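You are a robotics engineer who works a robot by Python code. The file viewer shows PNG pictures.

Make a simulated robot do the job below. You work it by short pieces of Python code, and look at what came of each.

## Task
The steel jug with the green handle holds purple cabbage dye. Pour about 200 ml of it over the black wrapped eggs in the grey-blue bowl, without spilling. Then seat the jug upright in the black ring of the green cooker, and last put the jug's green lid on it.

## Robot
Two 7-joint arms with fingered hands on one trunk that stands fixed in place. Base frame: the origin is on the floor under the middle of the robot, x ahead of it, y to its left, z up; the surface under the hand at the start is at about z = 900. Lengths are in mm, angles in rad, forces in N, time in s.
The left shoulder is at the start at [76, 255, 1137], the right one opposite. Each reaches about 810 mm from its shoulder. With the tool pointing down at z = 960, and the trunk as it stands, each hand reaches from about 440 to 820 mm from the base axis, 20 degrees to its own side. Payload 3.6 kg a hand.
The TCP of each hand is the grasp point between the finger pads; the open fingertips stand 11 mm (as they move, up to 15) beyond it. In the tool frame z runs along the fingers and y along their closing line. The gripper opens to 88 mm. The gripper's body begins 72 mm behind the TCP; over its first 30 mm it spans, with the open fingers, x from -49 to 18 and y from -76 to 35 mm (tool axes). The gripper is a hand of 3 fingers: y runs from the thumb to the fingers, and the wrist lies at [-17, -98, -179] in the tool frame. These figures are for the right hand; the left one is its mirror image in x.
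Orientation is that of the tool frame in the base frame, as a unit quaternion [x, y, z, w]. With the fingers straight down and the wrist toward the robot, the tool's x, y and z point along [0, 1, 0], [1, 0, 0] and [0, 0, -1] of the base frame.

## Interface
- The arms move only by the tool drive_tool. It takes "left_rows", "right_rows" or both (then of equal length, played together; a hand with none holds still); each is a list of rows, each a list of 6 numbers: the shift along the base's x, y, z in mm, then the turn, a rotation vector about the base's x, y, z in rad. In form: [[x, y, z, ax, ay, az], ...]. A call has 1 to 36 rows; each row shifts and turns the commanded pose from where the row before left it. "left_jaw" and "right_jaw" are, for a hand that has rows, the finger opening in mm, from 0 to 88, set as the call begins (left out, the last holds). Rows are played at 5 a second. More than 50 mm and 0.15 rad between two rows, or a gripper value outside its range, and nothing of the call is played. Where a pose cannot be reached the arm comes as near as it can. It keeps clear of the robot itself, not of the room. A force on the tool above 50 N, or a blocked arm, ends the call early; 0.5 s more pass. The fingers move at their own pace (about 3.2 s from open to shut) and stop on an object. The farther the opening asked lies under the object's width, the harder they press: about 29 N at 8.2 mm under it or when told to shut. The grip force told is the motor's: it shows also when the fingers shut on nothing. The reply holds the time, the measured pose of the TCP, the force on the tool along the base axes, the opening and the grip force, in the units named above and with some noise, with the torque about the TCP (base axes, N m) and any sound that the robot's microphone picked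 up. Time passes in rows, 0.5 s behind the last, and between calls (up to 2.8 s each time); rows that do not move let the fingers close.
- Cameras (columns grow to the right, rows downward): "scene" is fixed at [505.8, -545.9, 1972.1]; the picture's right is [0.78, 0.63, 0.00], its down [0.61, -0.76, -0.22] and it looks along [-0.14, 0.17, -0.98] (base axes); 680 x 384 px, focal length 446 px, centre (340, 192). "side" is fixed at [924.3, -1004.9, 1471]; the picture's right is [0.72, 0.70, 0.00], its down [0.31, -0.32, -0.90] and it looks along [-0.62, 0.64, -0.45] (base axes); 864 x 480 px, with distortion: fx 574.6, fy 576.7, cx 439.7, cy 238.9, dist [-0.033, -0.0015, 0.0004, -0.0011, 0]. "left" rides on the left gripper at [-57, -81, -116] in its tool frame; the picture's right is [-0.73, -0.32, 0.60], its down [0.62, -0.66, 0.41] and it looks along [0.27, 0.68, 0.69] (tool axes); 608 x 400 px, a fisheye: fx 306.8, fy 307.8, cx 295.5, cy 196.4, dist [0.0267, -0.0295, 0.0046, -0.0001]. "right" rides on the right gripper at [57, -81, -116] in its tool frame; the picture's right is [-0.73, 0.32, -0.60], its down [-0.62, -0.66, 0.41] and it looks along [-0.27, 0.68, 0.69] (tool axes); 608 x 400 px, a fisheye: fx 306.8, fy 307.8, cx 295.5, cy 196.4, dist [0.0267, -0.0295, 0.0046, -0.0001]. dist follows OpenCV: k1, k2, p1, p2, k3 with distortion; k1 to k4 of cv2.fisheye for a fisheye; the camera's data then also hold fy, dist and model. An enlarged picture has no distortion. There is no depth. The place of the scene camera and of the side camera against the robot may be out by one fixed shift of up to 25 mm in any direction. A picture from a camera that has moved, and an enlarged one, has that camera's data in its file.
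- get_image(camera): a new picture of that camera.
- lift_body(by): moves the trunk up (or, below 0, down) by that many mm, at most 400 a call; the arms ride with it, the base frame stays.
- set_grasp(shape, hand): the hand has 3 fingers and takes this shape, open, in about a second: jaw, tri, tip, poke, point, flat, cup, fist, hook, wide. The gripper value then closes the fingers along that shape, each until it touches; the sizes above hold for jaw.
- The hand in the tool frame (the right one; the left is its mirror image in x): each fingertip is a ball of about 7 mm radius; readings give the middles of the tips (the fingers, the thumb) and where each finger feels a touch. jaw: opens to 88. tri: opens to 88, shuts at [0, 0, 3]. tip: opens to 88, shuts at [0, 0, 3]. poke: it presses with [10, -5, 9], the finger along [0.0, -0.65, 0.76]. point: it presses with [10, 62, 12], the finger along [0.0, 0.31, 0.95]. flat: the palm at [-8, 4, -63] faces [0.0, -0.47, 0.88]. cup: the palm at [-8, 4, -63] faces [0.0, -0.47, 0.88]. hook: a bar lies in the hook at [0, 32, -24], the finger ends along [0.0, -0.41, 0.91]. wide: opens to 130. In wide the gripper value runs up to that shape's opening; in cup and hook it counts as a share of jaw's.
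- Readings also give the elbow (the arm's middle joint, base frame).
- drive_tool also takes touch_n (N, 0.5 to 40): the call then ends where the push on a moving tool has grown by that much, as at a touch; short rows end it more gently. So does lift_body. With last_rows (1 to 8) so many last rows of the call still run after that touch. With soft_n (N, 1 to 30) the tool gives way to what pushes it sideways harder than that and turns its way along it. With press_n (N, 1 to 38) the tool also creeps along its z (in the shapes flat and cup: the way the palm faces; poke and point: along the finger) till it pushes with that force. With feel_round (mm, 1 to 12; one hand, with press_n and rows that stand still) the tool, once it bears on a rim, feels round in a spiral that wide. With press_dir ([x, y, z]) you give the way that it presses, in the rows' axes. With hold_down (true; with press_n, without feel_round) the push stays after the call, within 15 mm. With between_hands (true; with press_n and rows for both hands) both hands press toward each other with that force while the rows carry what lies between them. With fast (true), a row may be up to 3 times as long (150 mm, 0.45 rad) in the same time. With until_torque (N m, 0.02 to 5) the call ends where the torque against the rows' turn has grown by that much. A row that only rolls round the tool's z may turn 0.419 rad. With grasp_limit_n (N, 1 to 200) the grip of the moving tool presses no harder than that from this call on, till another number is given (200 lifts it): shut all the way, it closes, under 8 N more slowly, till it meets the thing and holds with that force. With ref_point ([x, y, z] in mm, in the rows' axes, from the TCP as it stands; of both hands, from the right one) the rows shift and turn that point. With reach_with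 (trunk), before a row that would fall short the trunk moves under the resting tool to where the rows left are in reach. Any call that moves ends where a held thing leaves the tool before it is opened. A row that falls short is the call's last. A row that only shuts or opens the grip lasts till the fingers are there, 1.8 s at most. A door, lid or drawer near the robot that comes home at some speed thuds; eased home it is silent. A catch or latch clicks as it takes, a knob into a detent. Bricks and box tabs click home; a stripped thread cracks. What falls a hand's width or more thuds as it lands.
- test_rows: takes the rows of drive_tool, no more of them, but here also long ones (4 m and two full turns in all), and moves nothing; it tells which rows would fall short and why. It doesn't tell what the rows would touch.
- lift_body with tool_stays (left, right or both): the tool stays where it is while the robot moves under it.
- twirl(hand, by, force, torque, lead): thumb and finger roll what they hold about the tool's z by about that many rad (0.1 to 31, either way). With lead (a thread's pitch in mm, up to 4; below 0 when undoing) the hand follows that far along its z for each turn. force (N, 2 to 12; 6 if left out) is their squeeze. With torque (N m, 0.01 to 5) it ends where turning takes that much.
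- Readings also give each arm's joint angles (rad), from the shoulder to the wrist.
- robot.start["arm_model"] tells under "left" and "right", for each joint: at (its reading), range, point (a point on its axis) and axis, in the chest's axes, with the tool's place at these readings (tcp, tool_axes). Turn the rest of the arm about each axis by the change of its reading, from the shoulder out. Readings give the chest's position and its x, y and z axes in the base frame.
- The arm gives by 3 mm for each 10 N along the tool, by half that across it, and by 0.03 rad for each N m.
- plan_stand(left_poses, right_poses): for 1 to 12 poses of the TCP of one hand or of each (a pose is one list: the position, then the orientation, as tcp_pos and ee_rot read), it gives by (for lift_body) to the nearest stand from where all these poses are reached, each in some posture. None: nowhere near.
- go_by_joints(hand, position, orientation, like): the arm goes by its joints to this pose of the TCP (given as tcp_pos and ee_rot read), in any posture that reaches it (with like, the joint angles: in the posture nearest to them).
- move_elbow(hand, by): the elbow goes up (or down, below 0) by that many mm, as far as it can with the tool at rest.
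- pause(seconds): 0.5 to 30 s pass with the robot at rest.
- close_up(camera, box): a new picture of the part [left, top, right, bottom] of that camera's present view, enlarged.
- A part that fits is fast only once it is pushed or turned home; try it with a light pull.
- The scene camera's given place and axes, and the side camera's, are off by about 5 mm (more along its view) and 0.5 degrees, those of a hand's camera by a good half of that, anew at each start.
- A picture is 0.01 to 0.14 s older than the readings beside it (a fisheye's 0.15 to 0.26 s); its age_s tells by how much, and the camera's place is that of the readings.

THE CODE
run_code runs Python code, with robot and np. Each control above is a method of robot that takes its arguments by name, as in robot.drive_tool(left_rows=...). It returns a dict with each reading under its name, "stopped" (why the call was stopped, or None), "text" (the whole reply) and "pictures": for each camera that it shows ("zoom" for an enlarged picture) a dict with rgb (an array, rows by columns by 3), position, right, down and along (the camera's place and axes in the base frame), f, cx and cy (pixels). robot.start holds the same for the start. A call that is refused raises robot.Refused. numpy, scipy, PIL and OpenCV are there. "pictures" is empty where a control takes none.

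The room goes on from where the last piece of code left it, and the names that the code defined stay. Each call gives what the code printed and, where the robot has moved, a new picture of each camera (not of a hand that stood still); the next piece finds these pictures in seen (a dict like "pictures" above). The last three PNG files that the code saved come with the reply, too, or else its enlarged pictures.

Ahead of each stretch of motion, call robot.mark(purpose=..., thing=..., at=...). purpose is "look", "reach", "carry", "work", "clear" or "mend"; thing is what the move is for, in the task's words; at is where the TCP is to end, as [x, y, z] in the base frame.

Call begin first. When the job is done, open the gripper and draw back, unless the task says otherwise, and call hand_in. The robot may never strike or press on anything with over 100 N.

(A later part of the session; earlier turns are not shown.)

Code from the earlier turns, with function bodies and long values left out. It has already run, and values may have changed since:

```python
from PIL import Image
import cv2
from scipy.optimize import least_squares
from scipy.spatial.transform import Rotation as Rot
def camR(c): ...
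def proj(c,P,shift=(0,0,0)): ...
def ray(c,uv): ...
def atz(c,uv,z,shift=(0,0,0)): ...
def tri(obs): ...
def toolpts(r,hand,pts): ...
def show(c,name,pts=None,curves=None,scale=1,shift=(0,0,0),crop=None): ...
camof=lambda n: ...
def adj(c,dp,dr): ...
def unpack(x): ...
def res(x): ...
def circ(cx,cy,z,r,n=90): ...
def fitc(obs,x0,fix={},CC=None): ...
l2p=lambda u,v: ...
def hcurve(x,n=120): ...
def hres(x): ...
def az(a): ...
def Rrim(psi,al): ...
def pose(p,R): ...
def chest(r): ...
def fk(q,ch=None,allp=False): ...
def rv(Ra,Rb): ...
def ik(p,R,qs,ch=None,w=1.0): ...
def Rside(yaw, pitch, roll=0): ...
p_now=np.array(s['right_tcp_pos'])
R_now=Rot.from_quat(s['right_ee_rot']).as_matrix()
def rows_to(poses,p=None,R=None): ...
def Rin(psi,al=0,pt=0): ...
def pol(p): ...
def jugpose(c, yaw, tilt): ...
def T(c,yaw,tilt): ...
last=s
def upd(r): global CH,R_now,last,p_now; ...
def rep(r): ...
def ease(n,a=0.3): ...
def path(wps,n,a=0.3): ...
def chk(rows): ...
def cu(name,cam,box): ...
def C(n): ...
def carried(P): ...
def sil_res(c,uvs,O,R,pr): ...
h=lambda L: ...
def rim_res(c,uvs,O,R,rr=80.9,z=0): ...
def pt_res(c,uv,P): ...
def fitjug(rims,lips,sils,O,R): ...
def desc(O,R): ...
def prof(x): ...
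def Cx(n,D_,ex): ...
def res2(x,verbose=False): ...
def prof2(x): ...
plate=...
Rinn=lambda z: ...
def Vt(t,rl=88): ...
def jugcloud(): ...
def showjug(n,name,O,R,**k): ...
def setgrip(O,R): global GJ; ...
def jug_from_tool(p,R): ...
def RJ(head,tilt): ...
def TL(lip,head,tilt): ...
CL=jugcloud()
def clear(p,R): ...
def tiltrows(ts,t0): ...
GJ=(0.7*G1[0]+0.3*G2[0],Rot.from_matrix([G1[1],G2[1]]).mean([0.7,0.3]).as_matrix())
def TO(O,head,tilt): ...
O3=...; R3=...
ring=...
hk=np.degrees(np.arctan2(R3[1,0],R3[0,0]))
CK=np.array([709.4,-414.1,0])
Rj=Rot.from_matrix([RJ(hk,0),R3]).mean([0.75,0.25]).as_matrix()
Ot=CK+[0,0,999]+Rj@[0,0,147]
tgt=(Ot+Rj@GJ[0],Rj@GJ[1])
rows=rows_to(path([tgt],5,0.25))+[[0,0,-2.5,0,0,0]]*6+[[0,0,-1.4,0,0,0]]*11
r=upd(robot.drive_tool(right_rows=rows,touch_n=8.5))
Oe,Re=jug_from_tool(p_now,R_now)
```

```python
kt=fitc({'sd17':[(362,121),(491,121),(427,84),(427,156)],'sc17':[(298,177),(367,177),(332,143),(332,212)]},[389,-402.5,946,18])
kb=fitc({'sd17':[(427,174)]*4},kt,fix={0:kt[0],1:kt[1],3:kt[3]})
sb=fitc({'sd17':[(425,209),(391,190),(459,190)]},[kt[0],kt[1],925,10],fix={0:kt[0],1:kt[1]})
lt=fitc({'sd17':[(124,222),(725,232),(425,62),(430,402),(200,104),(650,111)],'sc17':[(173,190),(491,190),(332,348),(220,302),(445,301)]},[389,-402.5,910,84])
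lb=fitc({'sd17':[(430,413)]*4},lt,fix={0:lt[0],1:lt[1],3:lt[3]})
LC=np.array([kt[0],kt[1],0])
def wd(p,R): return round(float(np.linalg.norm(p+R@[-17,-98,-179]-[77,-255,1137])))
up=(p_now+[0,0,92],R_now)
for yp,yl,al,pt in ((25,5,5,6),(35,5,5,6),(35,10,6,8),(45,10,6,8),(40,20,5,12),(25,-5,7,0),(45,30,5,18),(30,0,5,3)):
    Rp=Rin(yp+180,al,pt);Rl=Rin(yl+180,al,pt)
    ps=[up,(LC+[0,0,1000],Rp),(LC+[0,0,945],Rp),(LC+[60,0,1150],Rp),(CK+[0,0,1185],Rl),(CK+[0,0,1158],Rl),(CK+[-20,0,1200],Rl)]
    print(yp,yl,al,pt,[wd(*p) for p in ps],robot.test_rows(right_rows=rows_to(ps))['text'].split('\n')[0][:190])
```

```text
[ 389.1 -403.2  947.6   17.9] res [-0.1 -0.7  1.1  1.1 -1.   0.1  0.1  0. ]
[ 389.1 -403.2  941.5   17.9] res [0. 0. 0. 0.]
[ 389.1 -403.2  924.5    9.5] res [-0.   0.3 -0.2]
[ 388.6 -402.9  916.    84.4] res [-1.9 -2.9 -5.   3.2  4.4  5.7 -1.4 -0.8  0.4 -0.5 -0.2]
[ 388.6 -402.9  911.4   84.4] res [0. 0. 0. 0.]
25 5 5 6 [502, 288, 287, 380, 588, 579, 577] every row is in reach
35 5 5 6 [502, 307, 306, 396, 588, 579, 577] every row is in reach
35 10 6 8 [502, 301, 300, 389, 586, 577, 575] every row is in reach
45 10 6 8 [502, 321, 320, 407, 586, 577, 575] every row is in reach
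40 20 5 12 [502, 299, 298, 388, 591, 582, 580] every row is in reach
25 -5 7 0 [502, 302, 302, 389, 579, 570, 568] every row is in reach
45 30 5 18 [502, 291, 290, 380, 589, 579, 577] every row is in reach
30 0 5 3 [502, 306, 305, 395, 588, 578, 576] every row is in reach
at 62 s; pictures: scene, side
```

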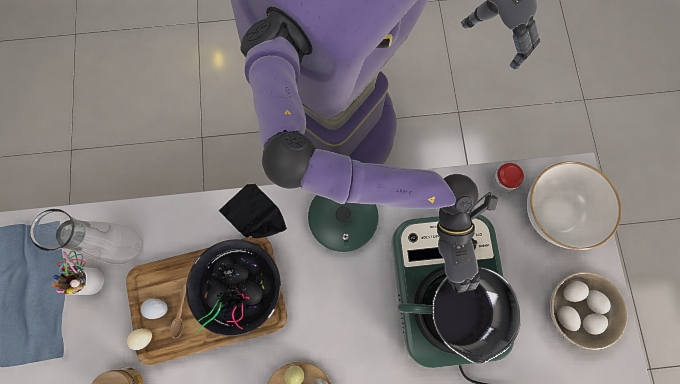

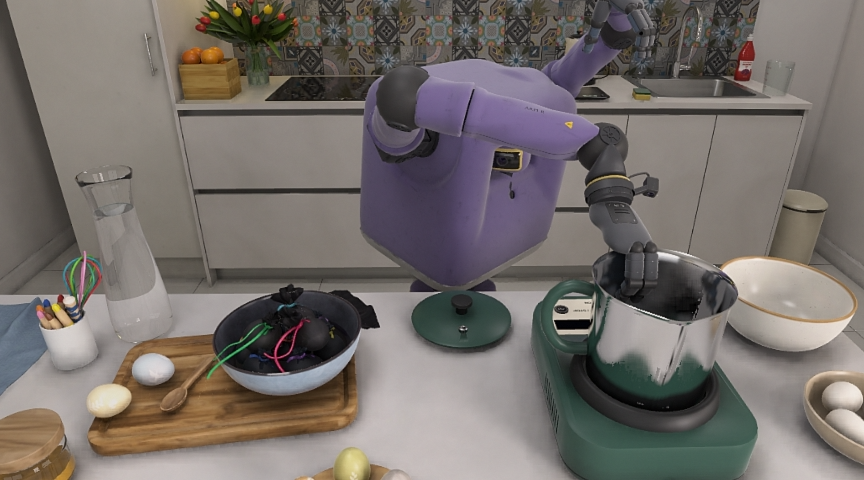

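```python
Rp=Rin(25+180,4,3);Rl=Rin(0+180,4,3)
pl=LC+[0,0,937.8]-Rp@[0,0.5,2.3]
p1=p_now+[-1,1,0]
w=[(p1+[0,0,72],R_now),(p1+[-18,4,98],R_now),(np.array([575,-372,1148.]),Rot.from_matrix([R_now,Rp]).mean([0.8,0.2]).as_matrix()),(np.array([430,-396,1045.]),Rot.from_matrix([R_now,Rp]).mean([0.17,0.83]).as_matrix()),(pl+[0,0,32],Rp)]
ps=path(w,24,0.25)
HP=np.array([[10,35,3],[-10,35,3],[0,-36,1],[10,45,-30],[-10,45,-30],[0,-45,-20]])
JW=CL@Re.T+Oe+[0,0,3]
cl=[min(np.linalg.norm(JW-q,axis=1).min() for q in p+HP@R.T)-8 for p,R in ps];print(np.round(cl))
rows=rows_to(ps);print(chk(rows));t=robot.test_rows(right_rows=rows)['text'];print(t)
if t.startswith('every') and min(cl)>10:
    robot.mark(purpose='clear',thing='steel jug',at=w[1][0].tolist())
    r=robot.drive_tool(right_rows=[[0]*6]*4,right_jaw=56);print(r['right_grip_width'],r['right_ft_force'],r['right_tcp_pos'],r['stopped']);upd(r)
    if r['right_grip_width']>20:
        robot.mark(purpose='reach',thing="jug's green lid",at=pl.tolist())
        r=upd(robot.drive_tool(right_rows=rows_to(path(w,24,0.25))))
    rep(r)
    cu('sd18','side',[390,230,540,360]);cu('r18','right',[190,170,390,370]);cu('sc18','scene',[385,235,535,380]);cu('sd19','side',[530,230,770,440])
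    tp=toolpts(last,'right',last['right_fingertips'])
    show(C('sd18'),'a',tp,curves=[circ(*kt,n=30)]);show(C('r18'),'b',tp,curves=[circ(*kt,n=30),circ(*lt)]);show(C('sc18'),'c')
```

```text
[ 22.  22.  22.  21.  21.  21.  32.  23.  26.  37.  53.  69.  84.  96. 110. 125. 140. 155. 168. 179. 187. 193. 195. 195.]
(24, np.float64(27.5), np.float64(0.113))
every row is in reach
right fingertips at the last pose, as now bent (base frame): [[393.0, -392.0, 970.0], [401.0, -410.0, 971.0], [384.0, -407.0, 970.0]]
53.8 [1.0, -0.9, 3.2] [651.9, -371.1, 1058.1] None
clock: 70.8
right_tcp_pos: [390.6, -405.4, 970.8]
right_ee_rot: [0.535, 0.844, 0.019, 0.041]
right_ft_force: [-0.1, 0.1, -0.4]
right_ft_torque: [0.03, -0.02, 0.0]
right_grip_width: 53.8
right_grasp_force: 0.1
right_shape: jaw
right_fingertips: [[9.9, 34.8, 3.7], [-10.0, 34.8, 3.4], [-0.4, -36.7, 1.7]]
right_joint angles: [-0.513, 1.194, 0.885, 2.314, 1.415, -1.183, 0.003]
right_elbow: [32.7, -554.4, 1053.5]
right joints allow a turn about the tool's z of: [0.698, -3.316]
trunk travel left (down, up): [-281.0, 477.0]
chest position: [58.4, -0.8, 1139.4]
chest axes: [[0.989, 0.0002, -0.1479], [0.0, 1.0, 0.0016], [0.1479, -0.0016, 0.989]]
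at 71 s; pictures: scene, right, side, a.png, b.png, c.png
```

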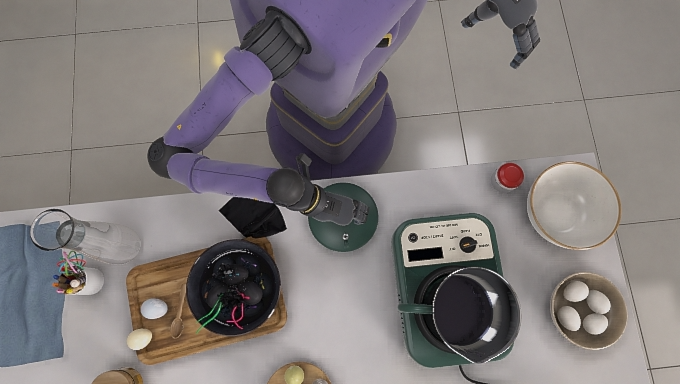

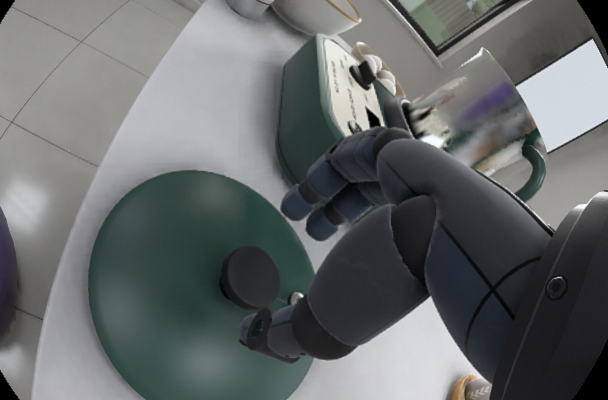

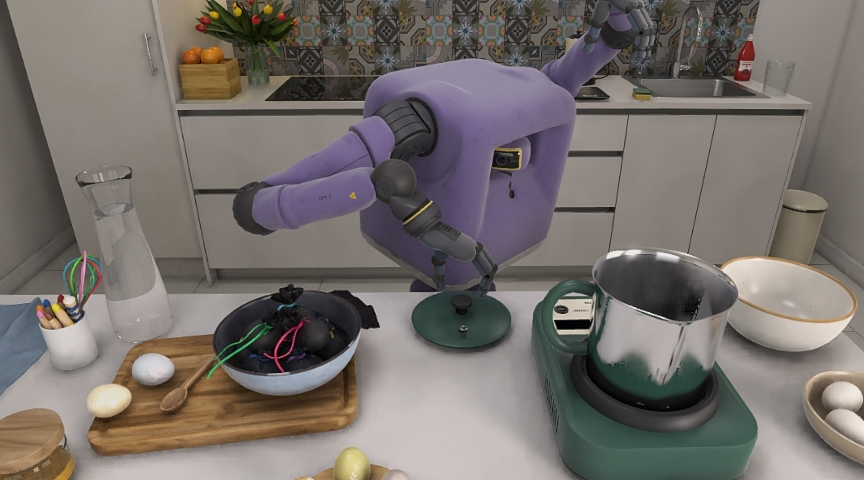

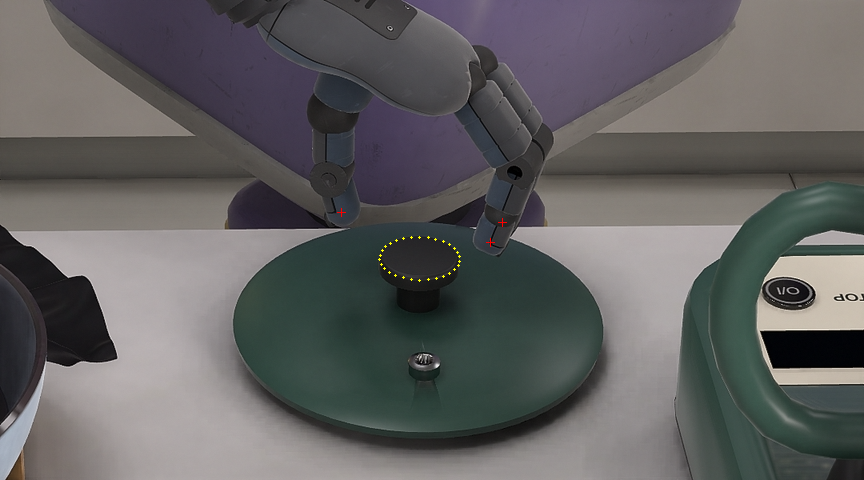

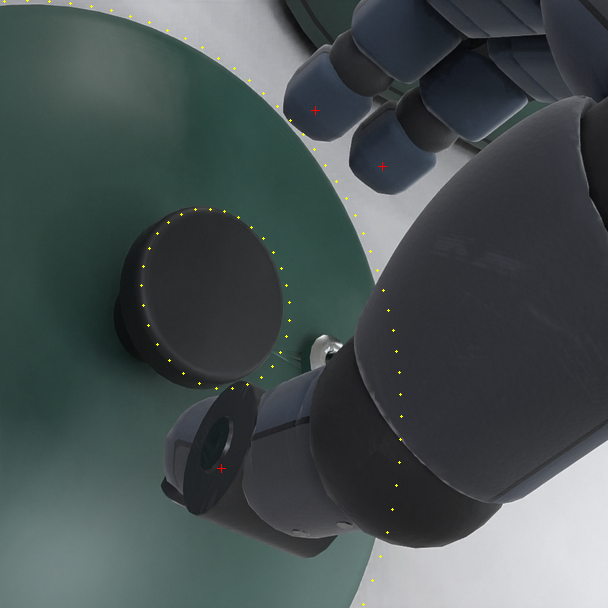

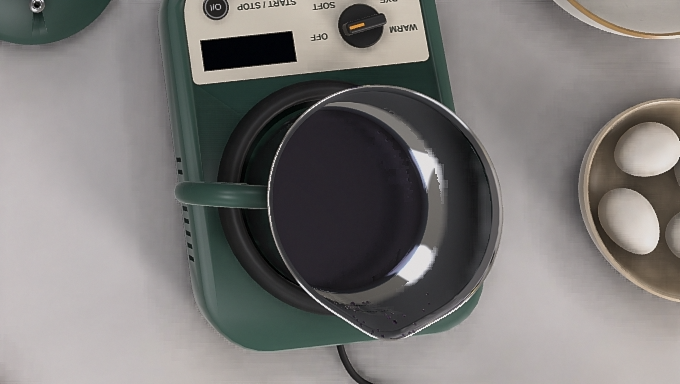

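```python
robot.mark(purpose='reach',thing="jug's green lid",at=pl.tolist())
r=upd(robot.drive_tool(right_rows=rows_to(path([(pl+[0,0.3,0.3],Rp)],6,0.35))));print(r['right_tcp_pos'],r['right_ft_force'],r['stopped'],pl)
if not r['stopped'] and np.linalg.norm(r['right_ft_force'])<2.5:
    r=upd(robot.drive_tool(right_rows=[[0]*6]*6,right_jaw=15,grasp_limit_n=20))
rep(r);pLG,RLG=p_now.copy(),R_now.copy()
cu('sd20','side',[405,260,520,360]);cu('r20','right',[190,170,390,370]);show(C('sd19'),'c');show(C('sd20'),'a');show(C('r20'),'b')
```

```text
[387.8, -403.0, 940.3] [-0.1, 0.5, -0.2] None [ 388.5 -403.4  940.1]
clock: 74.2
right_tcp_pos: [387.7, -403.0, 940.0]
right_ee_rot: [0.536, 0.843, 0.015, 0.04]
right_ft_force: [-0.2, -0.1, 0.5]
right_mean force: [0.05, 0.08, 0.01]
right_ft_torque: [-0.03, -0.02, -0.04]
right_grip_width: 25.7
right_grasp_force: 20.0
right_shape: jaw
right_fingertips: [[10.0, 19.7, 3.4], [-10.1, 19.8, 3.5], [1.0, -20.9, 2.3]]
right_touch: [[6.9, 16.1, 2.0], [-8.1, 15.7, 1.8], [0.7, -18.1, -2.7]]
right_joint angles: [-0.543, 1.161, 0.812, 2.323, 1.34, -1.124, -0.009]
right_elbow: [25.0, -550.0, 1044.8]
right joints allow a turn about the tool's z of: [0.524, -3.491]
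trunk travel left (down, up): [-281.0, 477.0]
chest position: [58.5, -0.8, 1139.4]
chest axes: [[0.989, 0.0003, -0.148], [0.0, 1.0, 0.0017], [0.148, -0.0017, 0.989]]
at 74 s; pictures: scene, right, side, c.png, a.png, b.png
```

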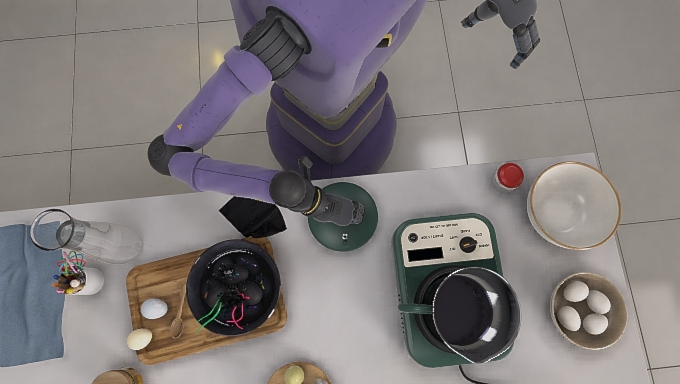

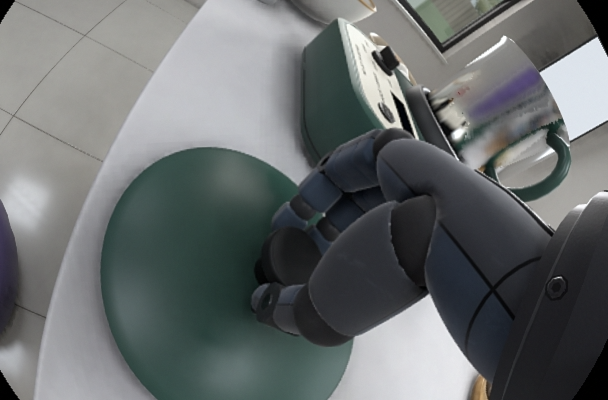

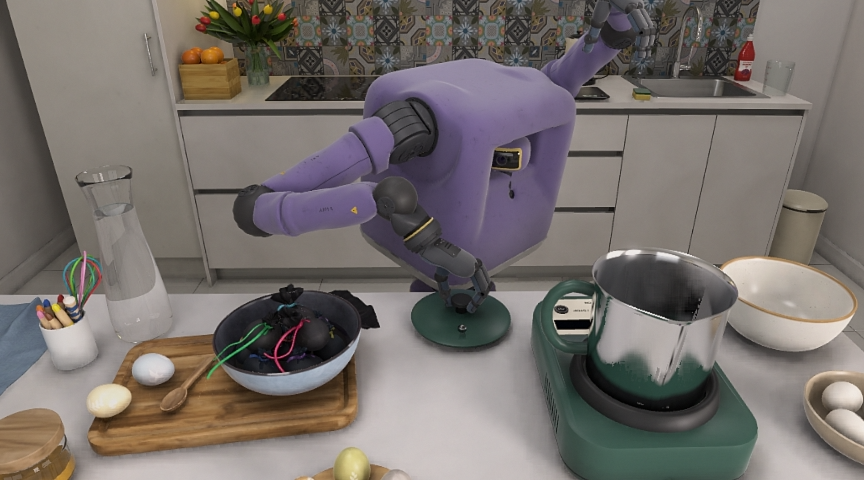

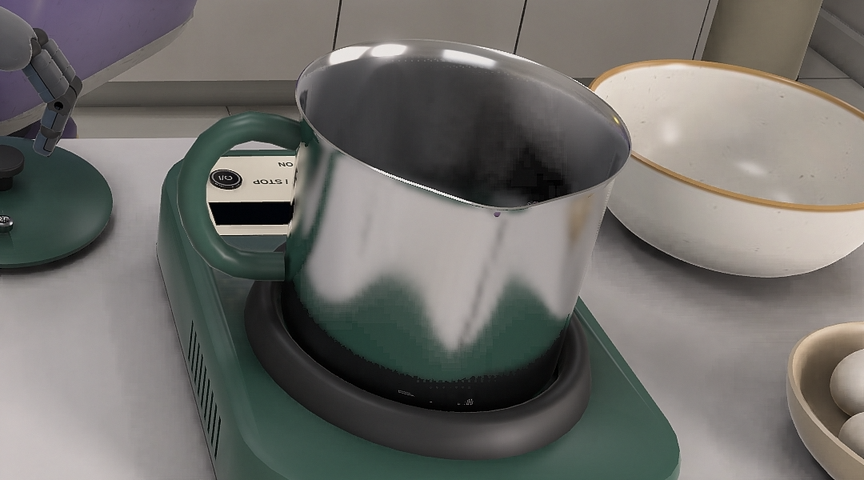

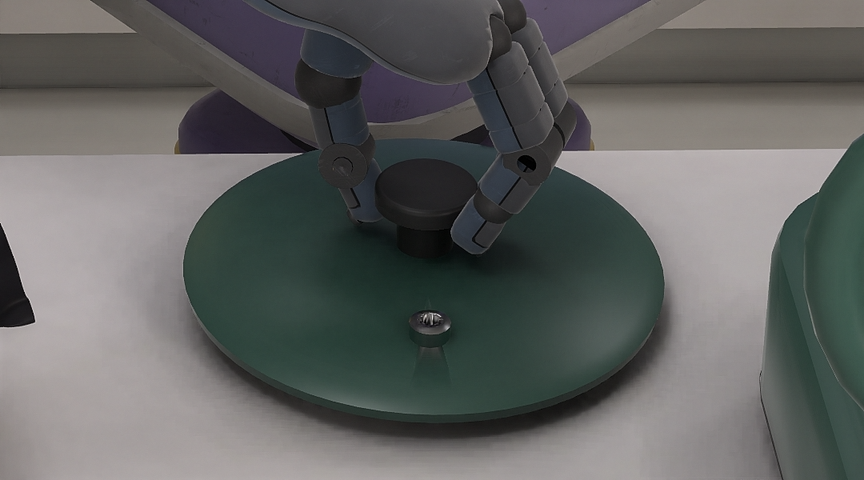

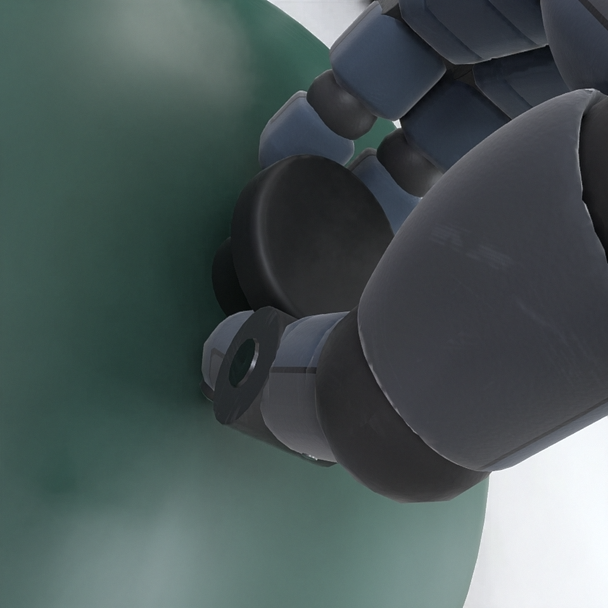

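```python
RP={'sd19':[(296,95),(320,58),(400,39),(500,50),(580,84),(632,145),(610,180),(330,143),(380,172)],'sc18':[(267,195),(290,128),(375,85),(460,118),(503,212),(488,272),(290,272)]}
O4,R4=fitjug(RP,{'sd19':(505,210),'sc18':(393,340)},{'sd19':[(286,275),(572,315)]},Oe,Re)
rim2=fitc(RP,[711,-413,1124,81])
liq2=fitc({'sc18':[(330,105),(385,124),(418,165),(428,205),(412,252),(380,282),(335,293)]},[rim2[0],rim2[1],995,72],fix={0:rim2[0],1:rim2[1]})
print('level below rim',liq2[2]-rim2[2])
lt2=fitc({'sd20':[(183,268),(664,282),(425,139),(430,415),(240,183),(600,186)]},lt,fix={3:lt[3],2:lt[2]})
JR=np.array([rim2[0],rim2[1],0])
off=(np.array([lt2[0],lt2[1],911.0])-pLG)@RLG   # lid's seat plane centre in the tool frame
Rl2=Rot.from_rotvec([0,0,np.radians(-25)]).as_matrix()@RLG
pseat=JR+[0,0,rim2[2]]-Rl2@off;print(off,pseat)
mid=lambda a:Rot.from_matrix([RLG,Rl2]).mean([1-a,a]).as_matrix()
w=[(pLG+[3,0,60],mid(0.03)),(np.array([450,-405,1135.]),mid(0.35)),(np.array([560,-409,1186.]),mid(0.7)),(pseat+[0,0,27],Rl2)]
ps=path(w,24,0.28)
LW=np.vstack([circ(0,0,0,85,40),circ(0,0,-10,77,40)])@RLG+off
JW=CL@R4.T+O4
from scipy.spatial import cKDTree
kd=cKDTree(JW);cl=[kd.query(p+LW@R.T)[0].min() for p,R in ps];print(np.round(cl))
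rows=rows_to(ps);print(chk(rows));t=robot.test_rows(right_rows=rows)['text'];print(t)
if t.startswith('every') and min(cl)>12 and abs(rim2[2]-1124)<5:
    robot.mark(purpose='carry',thing="jug's green lid",at=pseat.tolist())
    r=upd(robot.drive_tool(right_rows=rows+[[0]*6]*2));rep(r)
    cu('sd21','side',[570,190,770,350]);cu('sc21','scene',[410,250,550,384]);cu('r21','right',[60,110,380,400])
```

```text
res [-0.3 -0.5 -0.1  0.5 -0.4 -0.1 -0.3 -0.5 -0.1  0.  -0.3 -0.5 -0.4 -0.2 -0.4  0.2  0.4  0.2  0.2 -0.1 -0.7 -0.1 -1.8 -1.4]
rim centre [ 710.9 -414.7 1123.1] tilt 0.1 toward 106.5 low side vs spout 158.4 lip [ 765.9 -484.7 1123.2] lowest [ 694.8 -350.9  976. ]
 in hand: TCP in jug frame [-209.2 -246.7 -183. ] turn vs first grip (tool axes, deg) [ 6.6 -2.2 58.9]
[ 711.  -414.9 1123.2   80.6] res [-0.1 -0.7 -0.1  1.  -0.8  0.3 -0.1 -0.8  0.1  0.5  0.2  0.   0.1  0.  -0.4  0.6]
[ 711.  -414.9  987.6   72.4] res [-0.1 -0.6 -0.2  1.7 -0.9 -0.7  0.9]
level below rim -135.6391576361807
[ 387.3 -403.   916.    84.4] res [-2.  -1.8  1.   1.7  0.7  0.3]
[ 1.7 -2.3 28.9] [ 711.3 -415.1 1152.2]
[182. 180. 177. 172. 166. 159. 146. 132. 120. 108.  94.  72.  50.  33.  24.  24.  24.  23.  22.  20.  19.  18.  18.  17.]
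(24, np.float64(30.3), np.float64(0.037))
every row is in reach
right fingertips at the last pose, as now bent (base frame): [[732.0, -405.0, 1177.0], [731.0, -425.0, 1178.0], [691.0, -414.0, 1176.0]]
clock: 79.5
right_tcp_pos: [711.0, -414.8, 1179.3]
right_ee_rot: [0.706, 0.707, 0.006, 0.042]
right_ft_force: [-0.4, 0.4, -1.2]
right_mean force: [-0.14, -0.23, -1.77]
right_ft_torque: [-0.01, 0.01, -0.01]
right_grip_width: 25.7
right_grasp_force: 19.9
right_shape: jaw
right_fingertips: [[10.0, 19.7, 3.4], [-10.1, 19.8, 3.5], [1.0, -20.9, 2.3]]
right_touch: [[7.4, 15.9, 1.1], [-7.3, 15.9, 1.9], [0.0, -16.9, -2.1]]
right_joint angles: [-1.025, 2.545, 1.567, 0.646, 1.515, -1.251, 0.03]
right_elbow: [327.9, -406.3, 1242.2]
right joints allow a turn about the tool's z of: [0.349, 0.0]
trunk travel left (down, up): [-281.0, 477.0]
chest position: [60.0, -0.8, 1137.3]
chest axes: [[0.9887, 0.0002, -0.1501], [0.0, 1.0, 0.0013], [0.1501, -0.0013, 0.9887]]
at 80 s; pictures: scene, right, side, 176_zoom.png, 177_zoom.png, 178_zoom.png
```

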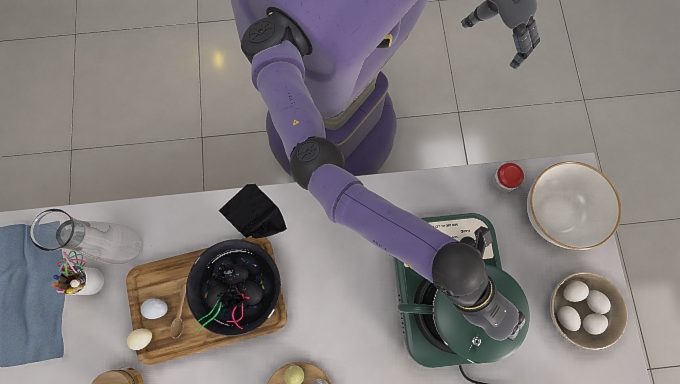

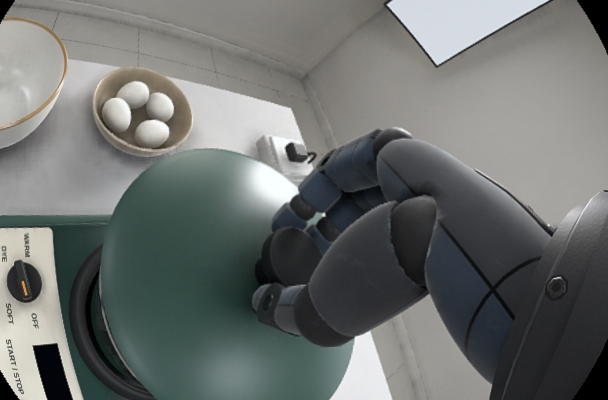

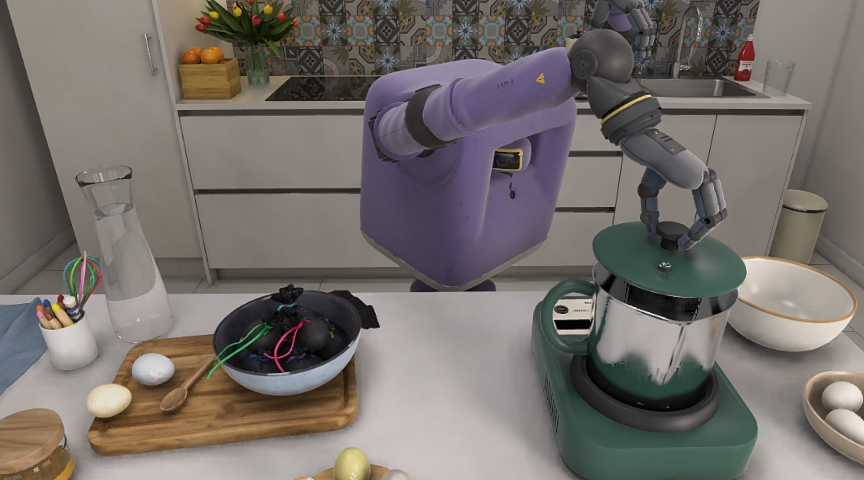

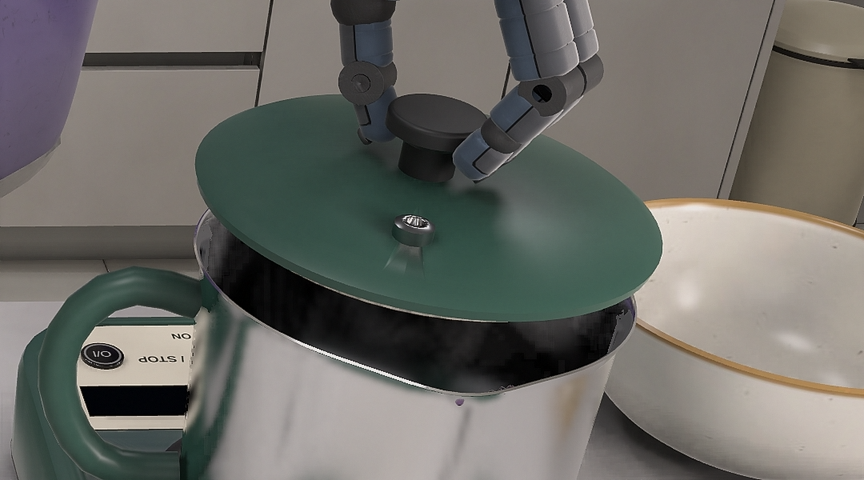

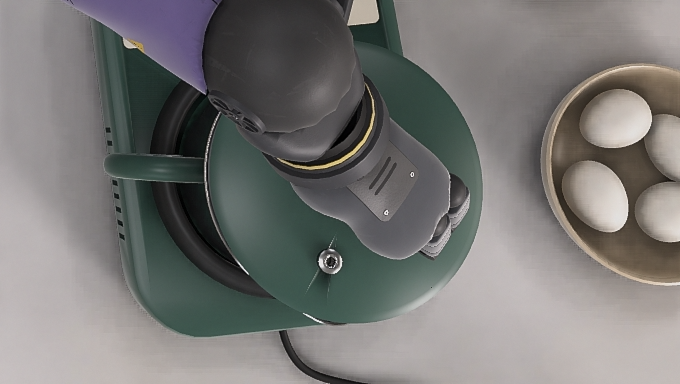

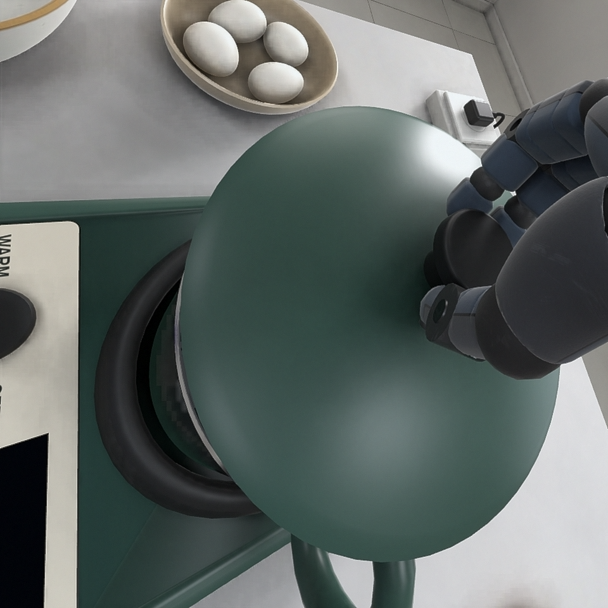

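```python
lh=fitc({'sd21':[(195,165),(230,118),(310,96),(600,166),(645,205),(663,248),(480,313),(330,283)],'sc21':[(207,175),(222,240),(270,297),(350,323),(430,296),(470,243),(483,180),(455,100),(400,55)]},[711,-415,1155,84])
rim3=fitc({'sd21':[(194,243),(225,299),(290,341),(636,315),(610,354)]},rim2,fix={2:rim2[2],3:rim2[3]})
c=C('sc18');im=cv2.resize(np.clip((c['rgb']/255.)**0.55*255,0,255).astype(np.uint8),None,fx=4,fy=4,interpolation=cv2.INTER_CUBIC)
for z,rr,col in((-127,71.5,(255,255,0)),(-114.5,72,(0,255,0))):
    for u in (proj(c,circ(rim2[0],rim2[1],rim2[2]+z,rr,60))+0.5)*4-0.5: cv2.circle(im,(int(u[0]),int(u[1])),2,col,-1)
Image.fromarray(im[300:1400,1000:2060]).save('a.png')
cu('sc22','scene',[165,225,305,360])
show(C('sc22'),'b')
```

```text
[ 708.9 -414.4 1153.9   84.4] res [-4.8  3.   6.4 -1.  -2.5  0.9  3.   1.4 -1.4  0.6  1.6  0.3 -1.5 -2.1  0.8  1.7 -1. ]
[ 710.7 -415.4 1123.2   80.6] res [-0.7  0.3  0.8  0.5 -1. ]
at 80 s; pictures: a.png, b.png
```

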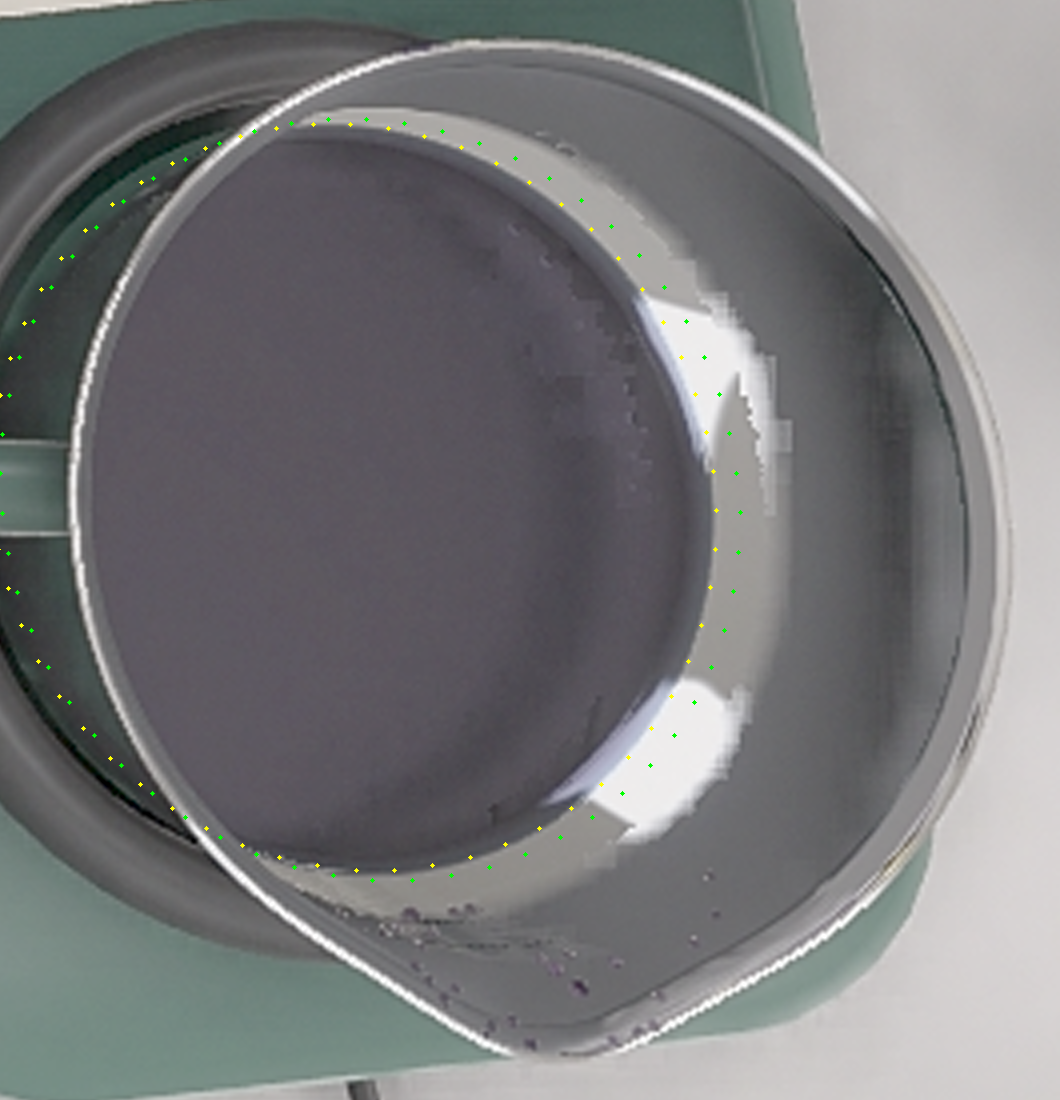

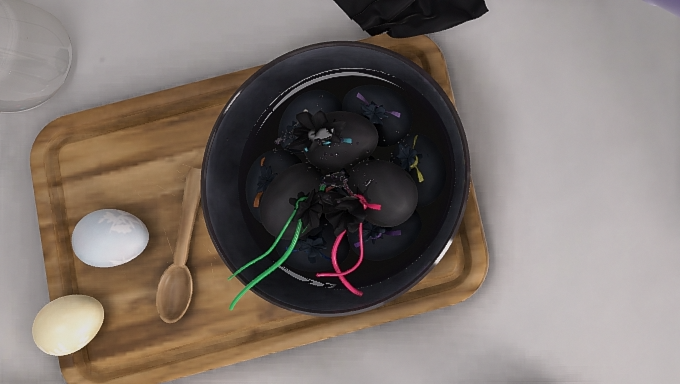

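```python
robot.mark(purpose='carry',thing="jug's green lid",at=(pseat+[1.3,-0.2,0]).tolist())
rows=[[0.5,-0.15,-3,0,0,0],[0.6,-0.15,-4.5,0,0,0],[0.5,-0.15,-4.5,0,0,0],[0,0,-3.5,0,0,0],[0,0,-2.5,0,0,0]]+[[0,0,-1.5,0,0,0]]*12
r=upd(robot.drive_tool(right_rows=rows,touch_n=6));rep(r);print(pseat)
cu('sd23','side',[570,200,770,360]);cu('sc23','scene',[410,250,550,384])
```

```text
clock: 82.8
right_tcp_pos: [714.2, -414.6, 1151.0]
right_ee_rot: [0.706, 0.707, 0.006, 0.043]
right_ft_force: [-3.2, -0.4, -0.3]
right_ft_torque: [0.0, -0.01, 0.01]
right_grip_width: 25.2
right_grasp_force: 20.2
right_shape: jaw
right_fingertips: [[10.0, 18.7, 3.1], [-9.6, 19.5, 3.8], [-0.4, -21.8, 2.1]]
right_touch: [[7.2, 16.2, -0.7], [-8.1, 16.2, 0.4], [-1.2, -18.1, -2.4]]
right_joint angles: [-1.068, 2.501, 1.522, 0.733, 1.529, -1.187, 0.08]
right_elbow: [325.2, -415.1, 1235.5]
right joints allow a turn about the tool's z of: [0.524, -0.175]
trunk travel left (down, up): [-286.0, 472.0]
chest position: [59.4, -1.3, 1143.3]
chest axes: [[0.9894, 0.0003, -0.1452], [-0.0001, 1.0, 0.0014], [0.1452, -0.0013, 0.9894]]
heard: snap
stopped in row 14 (right hand): the force on the tool changed by as much as was asked; the commanded pose now lies on the row's line, as far along as the tool got
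[ 711.3 -415.1 1152.2]
at 83 s; pictures: scene, right, side, 182_zoom.png, 183_zoom.png
```

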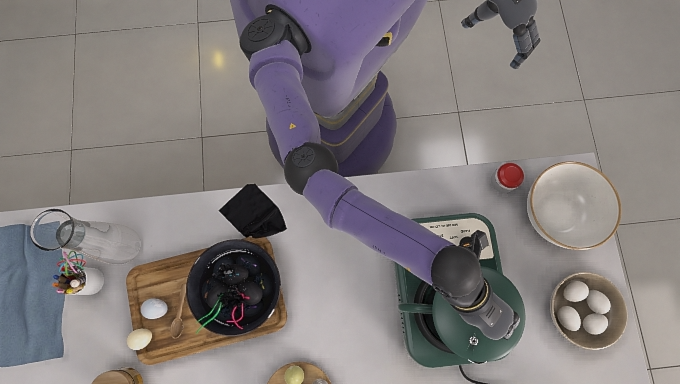

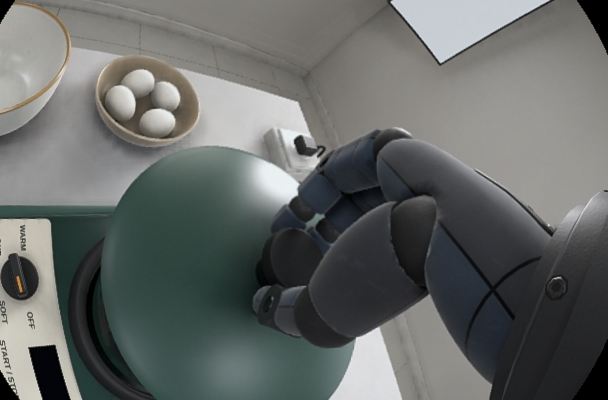

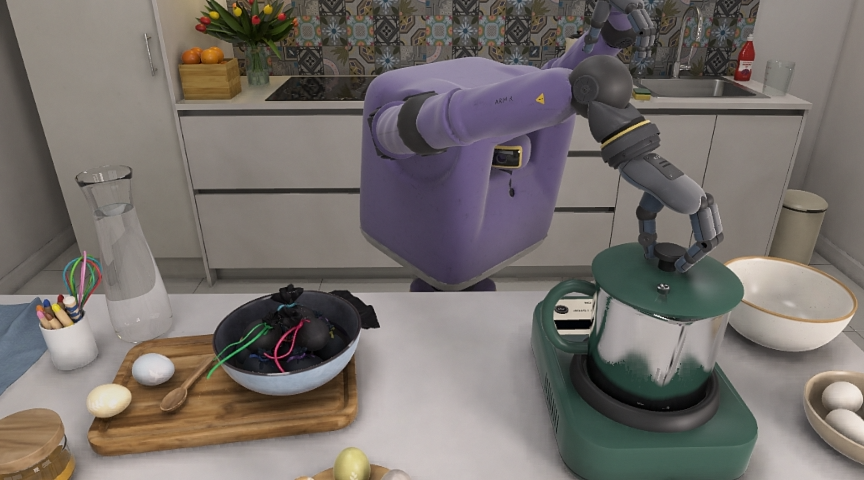

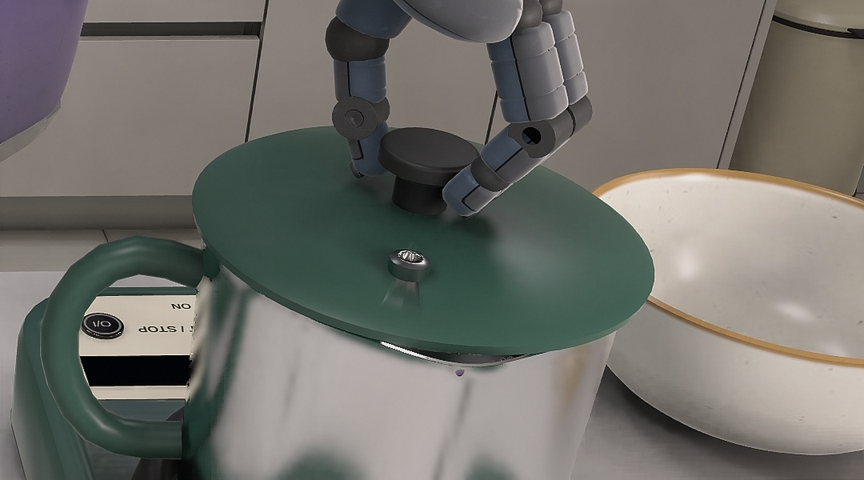

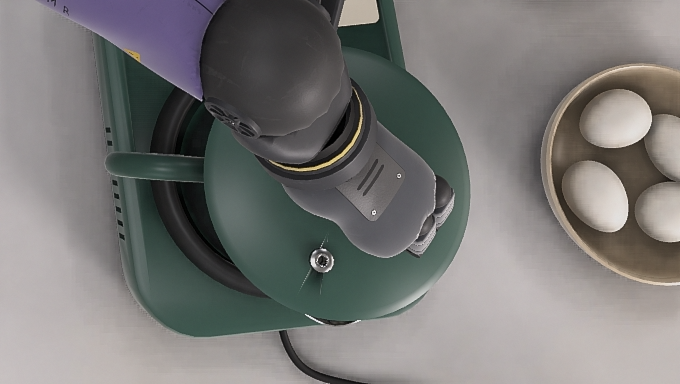

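```python
LP23={'sd23':[(192,200),(225,153),(300,127),(600,198),(640,234),(655,275),(470,345),(320,312)],'sc23':[(204,175),(219,237),(265,293),(345,319),(420,293),(458,240),(470,182),(443,105),(390,60)]}
lh2=fitc(LP23,[711,-415,1128,84])
def tiltfit(obs,x0):
    f=lambda x:np.concatenate([rim_res(C(n),u,x[:3],Rot.from_rotvec([x[3]/100,x[4]/100,0]).as_matrix(),84.4) for n,u in obs.items()])
    o=least_squares(f,np.r_[x0[:3],0.1,0.1],diff_step=1e-3);print(o.x[:3],np.degrees(o.x[3:]/100),o.fun.round(1))
tiltfit(LP23,lh2)
tiltfit({'sd17':[(124,222),(725,232),(425,62),(430,402),(200,104),(650,111)],'sc17':[(173,190),(491,190),(332,348),(220,302),(445,301)]},lt)
robot.mark(purpose='work',thing="jug's green lid",at=[712.7,-414.7,1149.5])
r=upd(robot.drive_tool(right_rows=[[-0.6,-0.05,-0.7,0,0,0]]*2+[[0,0,-0.7,0,0,0]]*3+[[0]*6]*2));rep(r)
```

```text
[ 712.3 -414.  1128.7   83.8] res [ 0.  -1.3  2.2 -0.2  0.5  0.8  0.5  0.1 -0.7 -0.2  1.   0.4 -0.9 -2.6  0.3  0.6 -0.6]
[ 712.2 -413.7 1128.3] [-0.4  0.5] [-0.4 -1.2  0.7  0.5  0.5 -0.2 -0.3 -0.1 -0.8 -0.4  0.4 -0.  -0.7 -1.6 -0.1 -0.2 -1.2]
[ 388.5 -402.8  915.8] [0.4 0.1] [-0.4 -0.9 -1.8  0.3  1.3  1.4 -0.7 -0.4  0.3 -0.2 -0. ]
clock: 84.3
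right_tcp_pos: [712.8, -414.4, 1150.7]
right_ee_rot: [0.705, 0.708, 0.006, 0.043]
right_ft_force: [-0.2, 0.7, 2.0]
right_mean force: [-0.31, 0.41, 3.13]
right_ft_torque: [-0.01, 0.01, 0.04]
right_grip_width: 24.9
right_grasp_force: 19.5
right_shape: jaw
right_fingertips: [[10.0, 18.7, 3.1], [-9.6, 19.5, 3.8], [0.1, -21.8, 1.7]]
right_touch: [[7.1, 15.7, -1.4], [-7.9, 15.4, 0.0], [-1.5, -18.4, -4.1]]
right_joint angles: [-1.045, 2.492, 1.452, 0.75, 1.58, -1.161, 0.089]
right_elbow: [321.6, -418.6, 1239.8]
right joints allow a turn about the tool's z of: [0.524, -0.175]
trunk travel left (down, up): [-286.0, 472.0]
chest position: [58.3, -1.8, 1144.2]
chest axes: [[0.9895, 0.0002, -0.1447], [0.0, 1.0, 0.0011], [0.1447, -0.0011, 0.9895]]
at 84 s; pictures: scene, side
```

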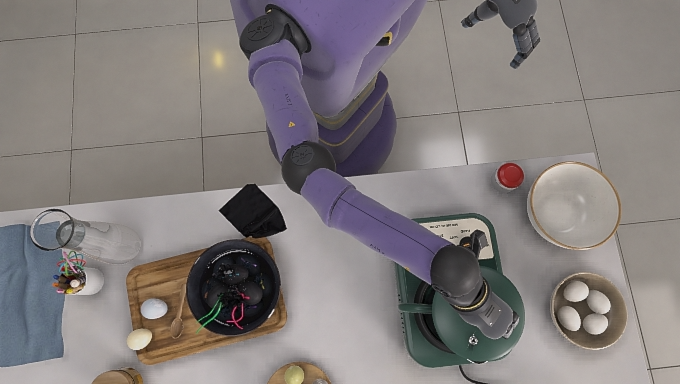

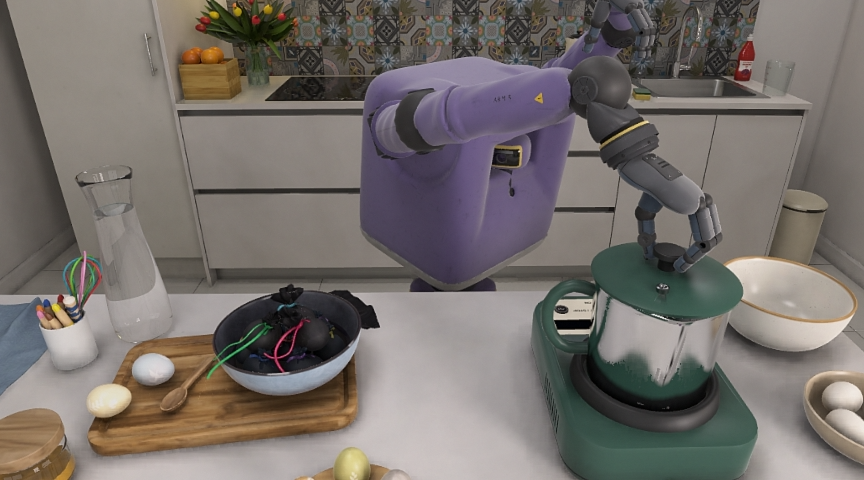

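```python
robot.mark(purpose='work',thing="jug's green lid",at=[712.7,-414.5,1153])
r=upd(robot.drive_tool(right_rows=[[0,0,0.75,0,0,0]]*8+[[0]*6]*3,touch_n=6.5));rep(r)
cu('sd24','side',[570,200,770,360])
```

```text
clock: 87.4
right_tcp_pos: [713.0, -416.5, 1156.6]
right_ee_rot: [0.706, 0.707, 0.006, 0.043]
right_ft_force: [0.3, -0.4, -1.5]
right_mean force: [0.05, 0.12, -1.84]
right_ft_torque: [0.01, -0.03, 0.03]
right_grip_width: 24.8
right_grasp_force: 20.5
right_shape: jaw
right_fingertips: [[10.0, 18.7, 3.1], [-9.6, 19.5, 3.8], [1.1, -21.1, 2.0]]
right_touch: [[7.7, 16.1, -1.7], [-7.9, 16.1, -0.8], [0.2, -18.1, -2.0]]
right_joint angles: [-1.038, 2.501, 1.452, 0.731, 1.583, -1.171, 0.079]
right_elbow: [323.0, -418.8, 1240.0]
right joints allow a turn about the tool's z of: [0.524, -0.175]
trunk travel left (down, up): [-286.0, 472.0]
chest position: [58.8, -2.2, 1144.2]
chest axes: [[0.9894, 0.0002, -0.1451], [0.0, 1.0, 0.0015], [0.1451, -0.0015, 0.9894]]
heard: pop
at 87 s; pictures: scene, right, side, 188_zoom.png
```

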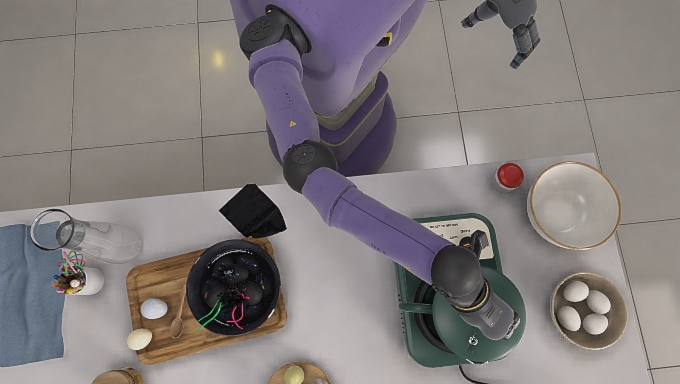

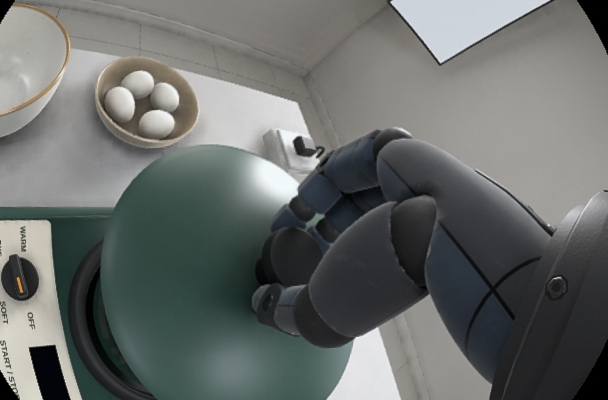

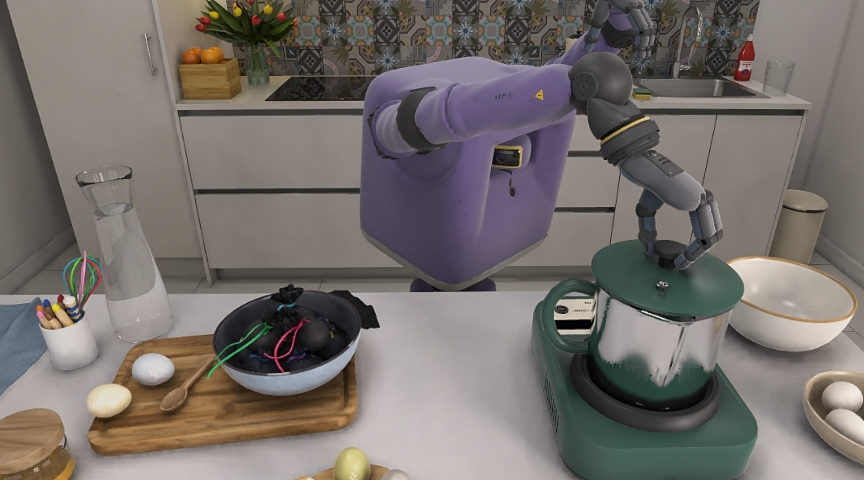

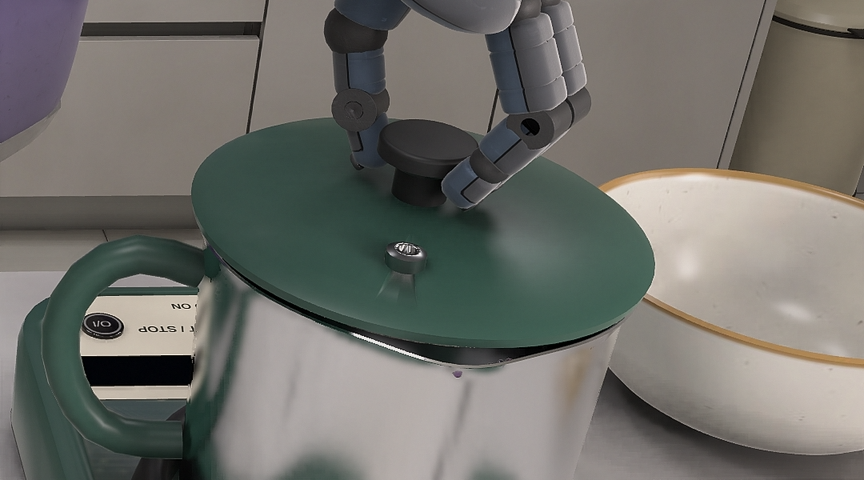

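```python
robot.mark(purpose='work',thing="jug's green lid",at=[712.7,-415,1178])
r=upd(robot.drive_tool(right_rows=rows_to(path([(np.array([712.6,-415.5,1179]),R_now)],5,0.4))));rep(r)
cu('sd25','side',[570,190,770,350]);cu('sc25','scene',[410,250,550,384])
```

```text
clock: 88.8
right_tcp_pos: [713.2, -412.9, 1179.0]
right_ee_rot: [0.706, 0.707, 0.006, 0.043]
right_ft_force: [-0.3, -0.2, -2.5]
right_ft_torque: [0.03, 0.01, 0.02]
right_grip_width: 24.8
right_grasp_force: 20.2
right_shape: jaw
right_fingertips: [[10.0, 18.7, 3.1], [-9.6, 19.5, 3.8], [1.1, -21.1, 2.0]]
right_touch: [[7.3, 16.2, -1.0], [-7.7, 16.1, -0.1], [-0.1, -18.2, -2.3]]
right_joint angles: [-1.037, 2.55, 1.559, 0.642, 1.52, -1.241, 0.033]
right_elbow: [329.8, -404.4, 1242.3]
right joints allow a turn about the tool's z of: [0.349, 0.0]
trunk travel left (down, up): [-286.0, 472.0]
chest position: [59.5, -2.2, 1143.4]
chest axes: [[0.9893, 0.0002, -0.1457], [0.0, 1.0, 0.0014], [0.1457, -0.0014, 0.9893]]
at 89 s; pictures: scene, right, side, 191_zoom.png, 192_zoom.png
```

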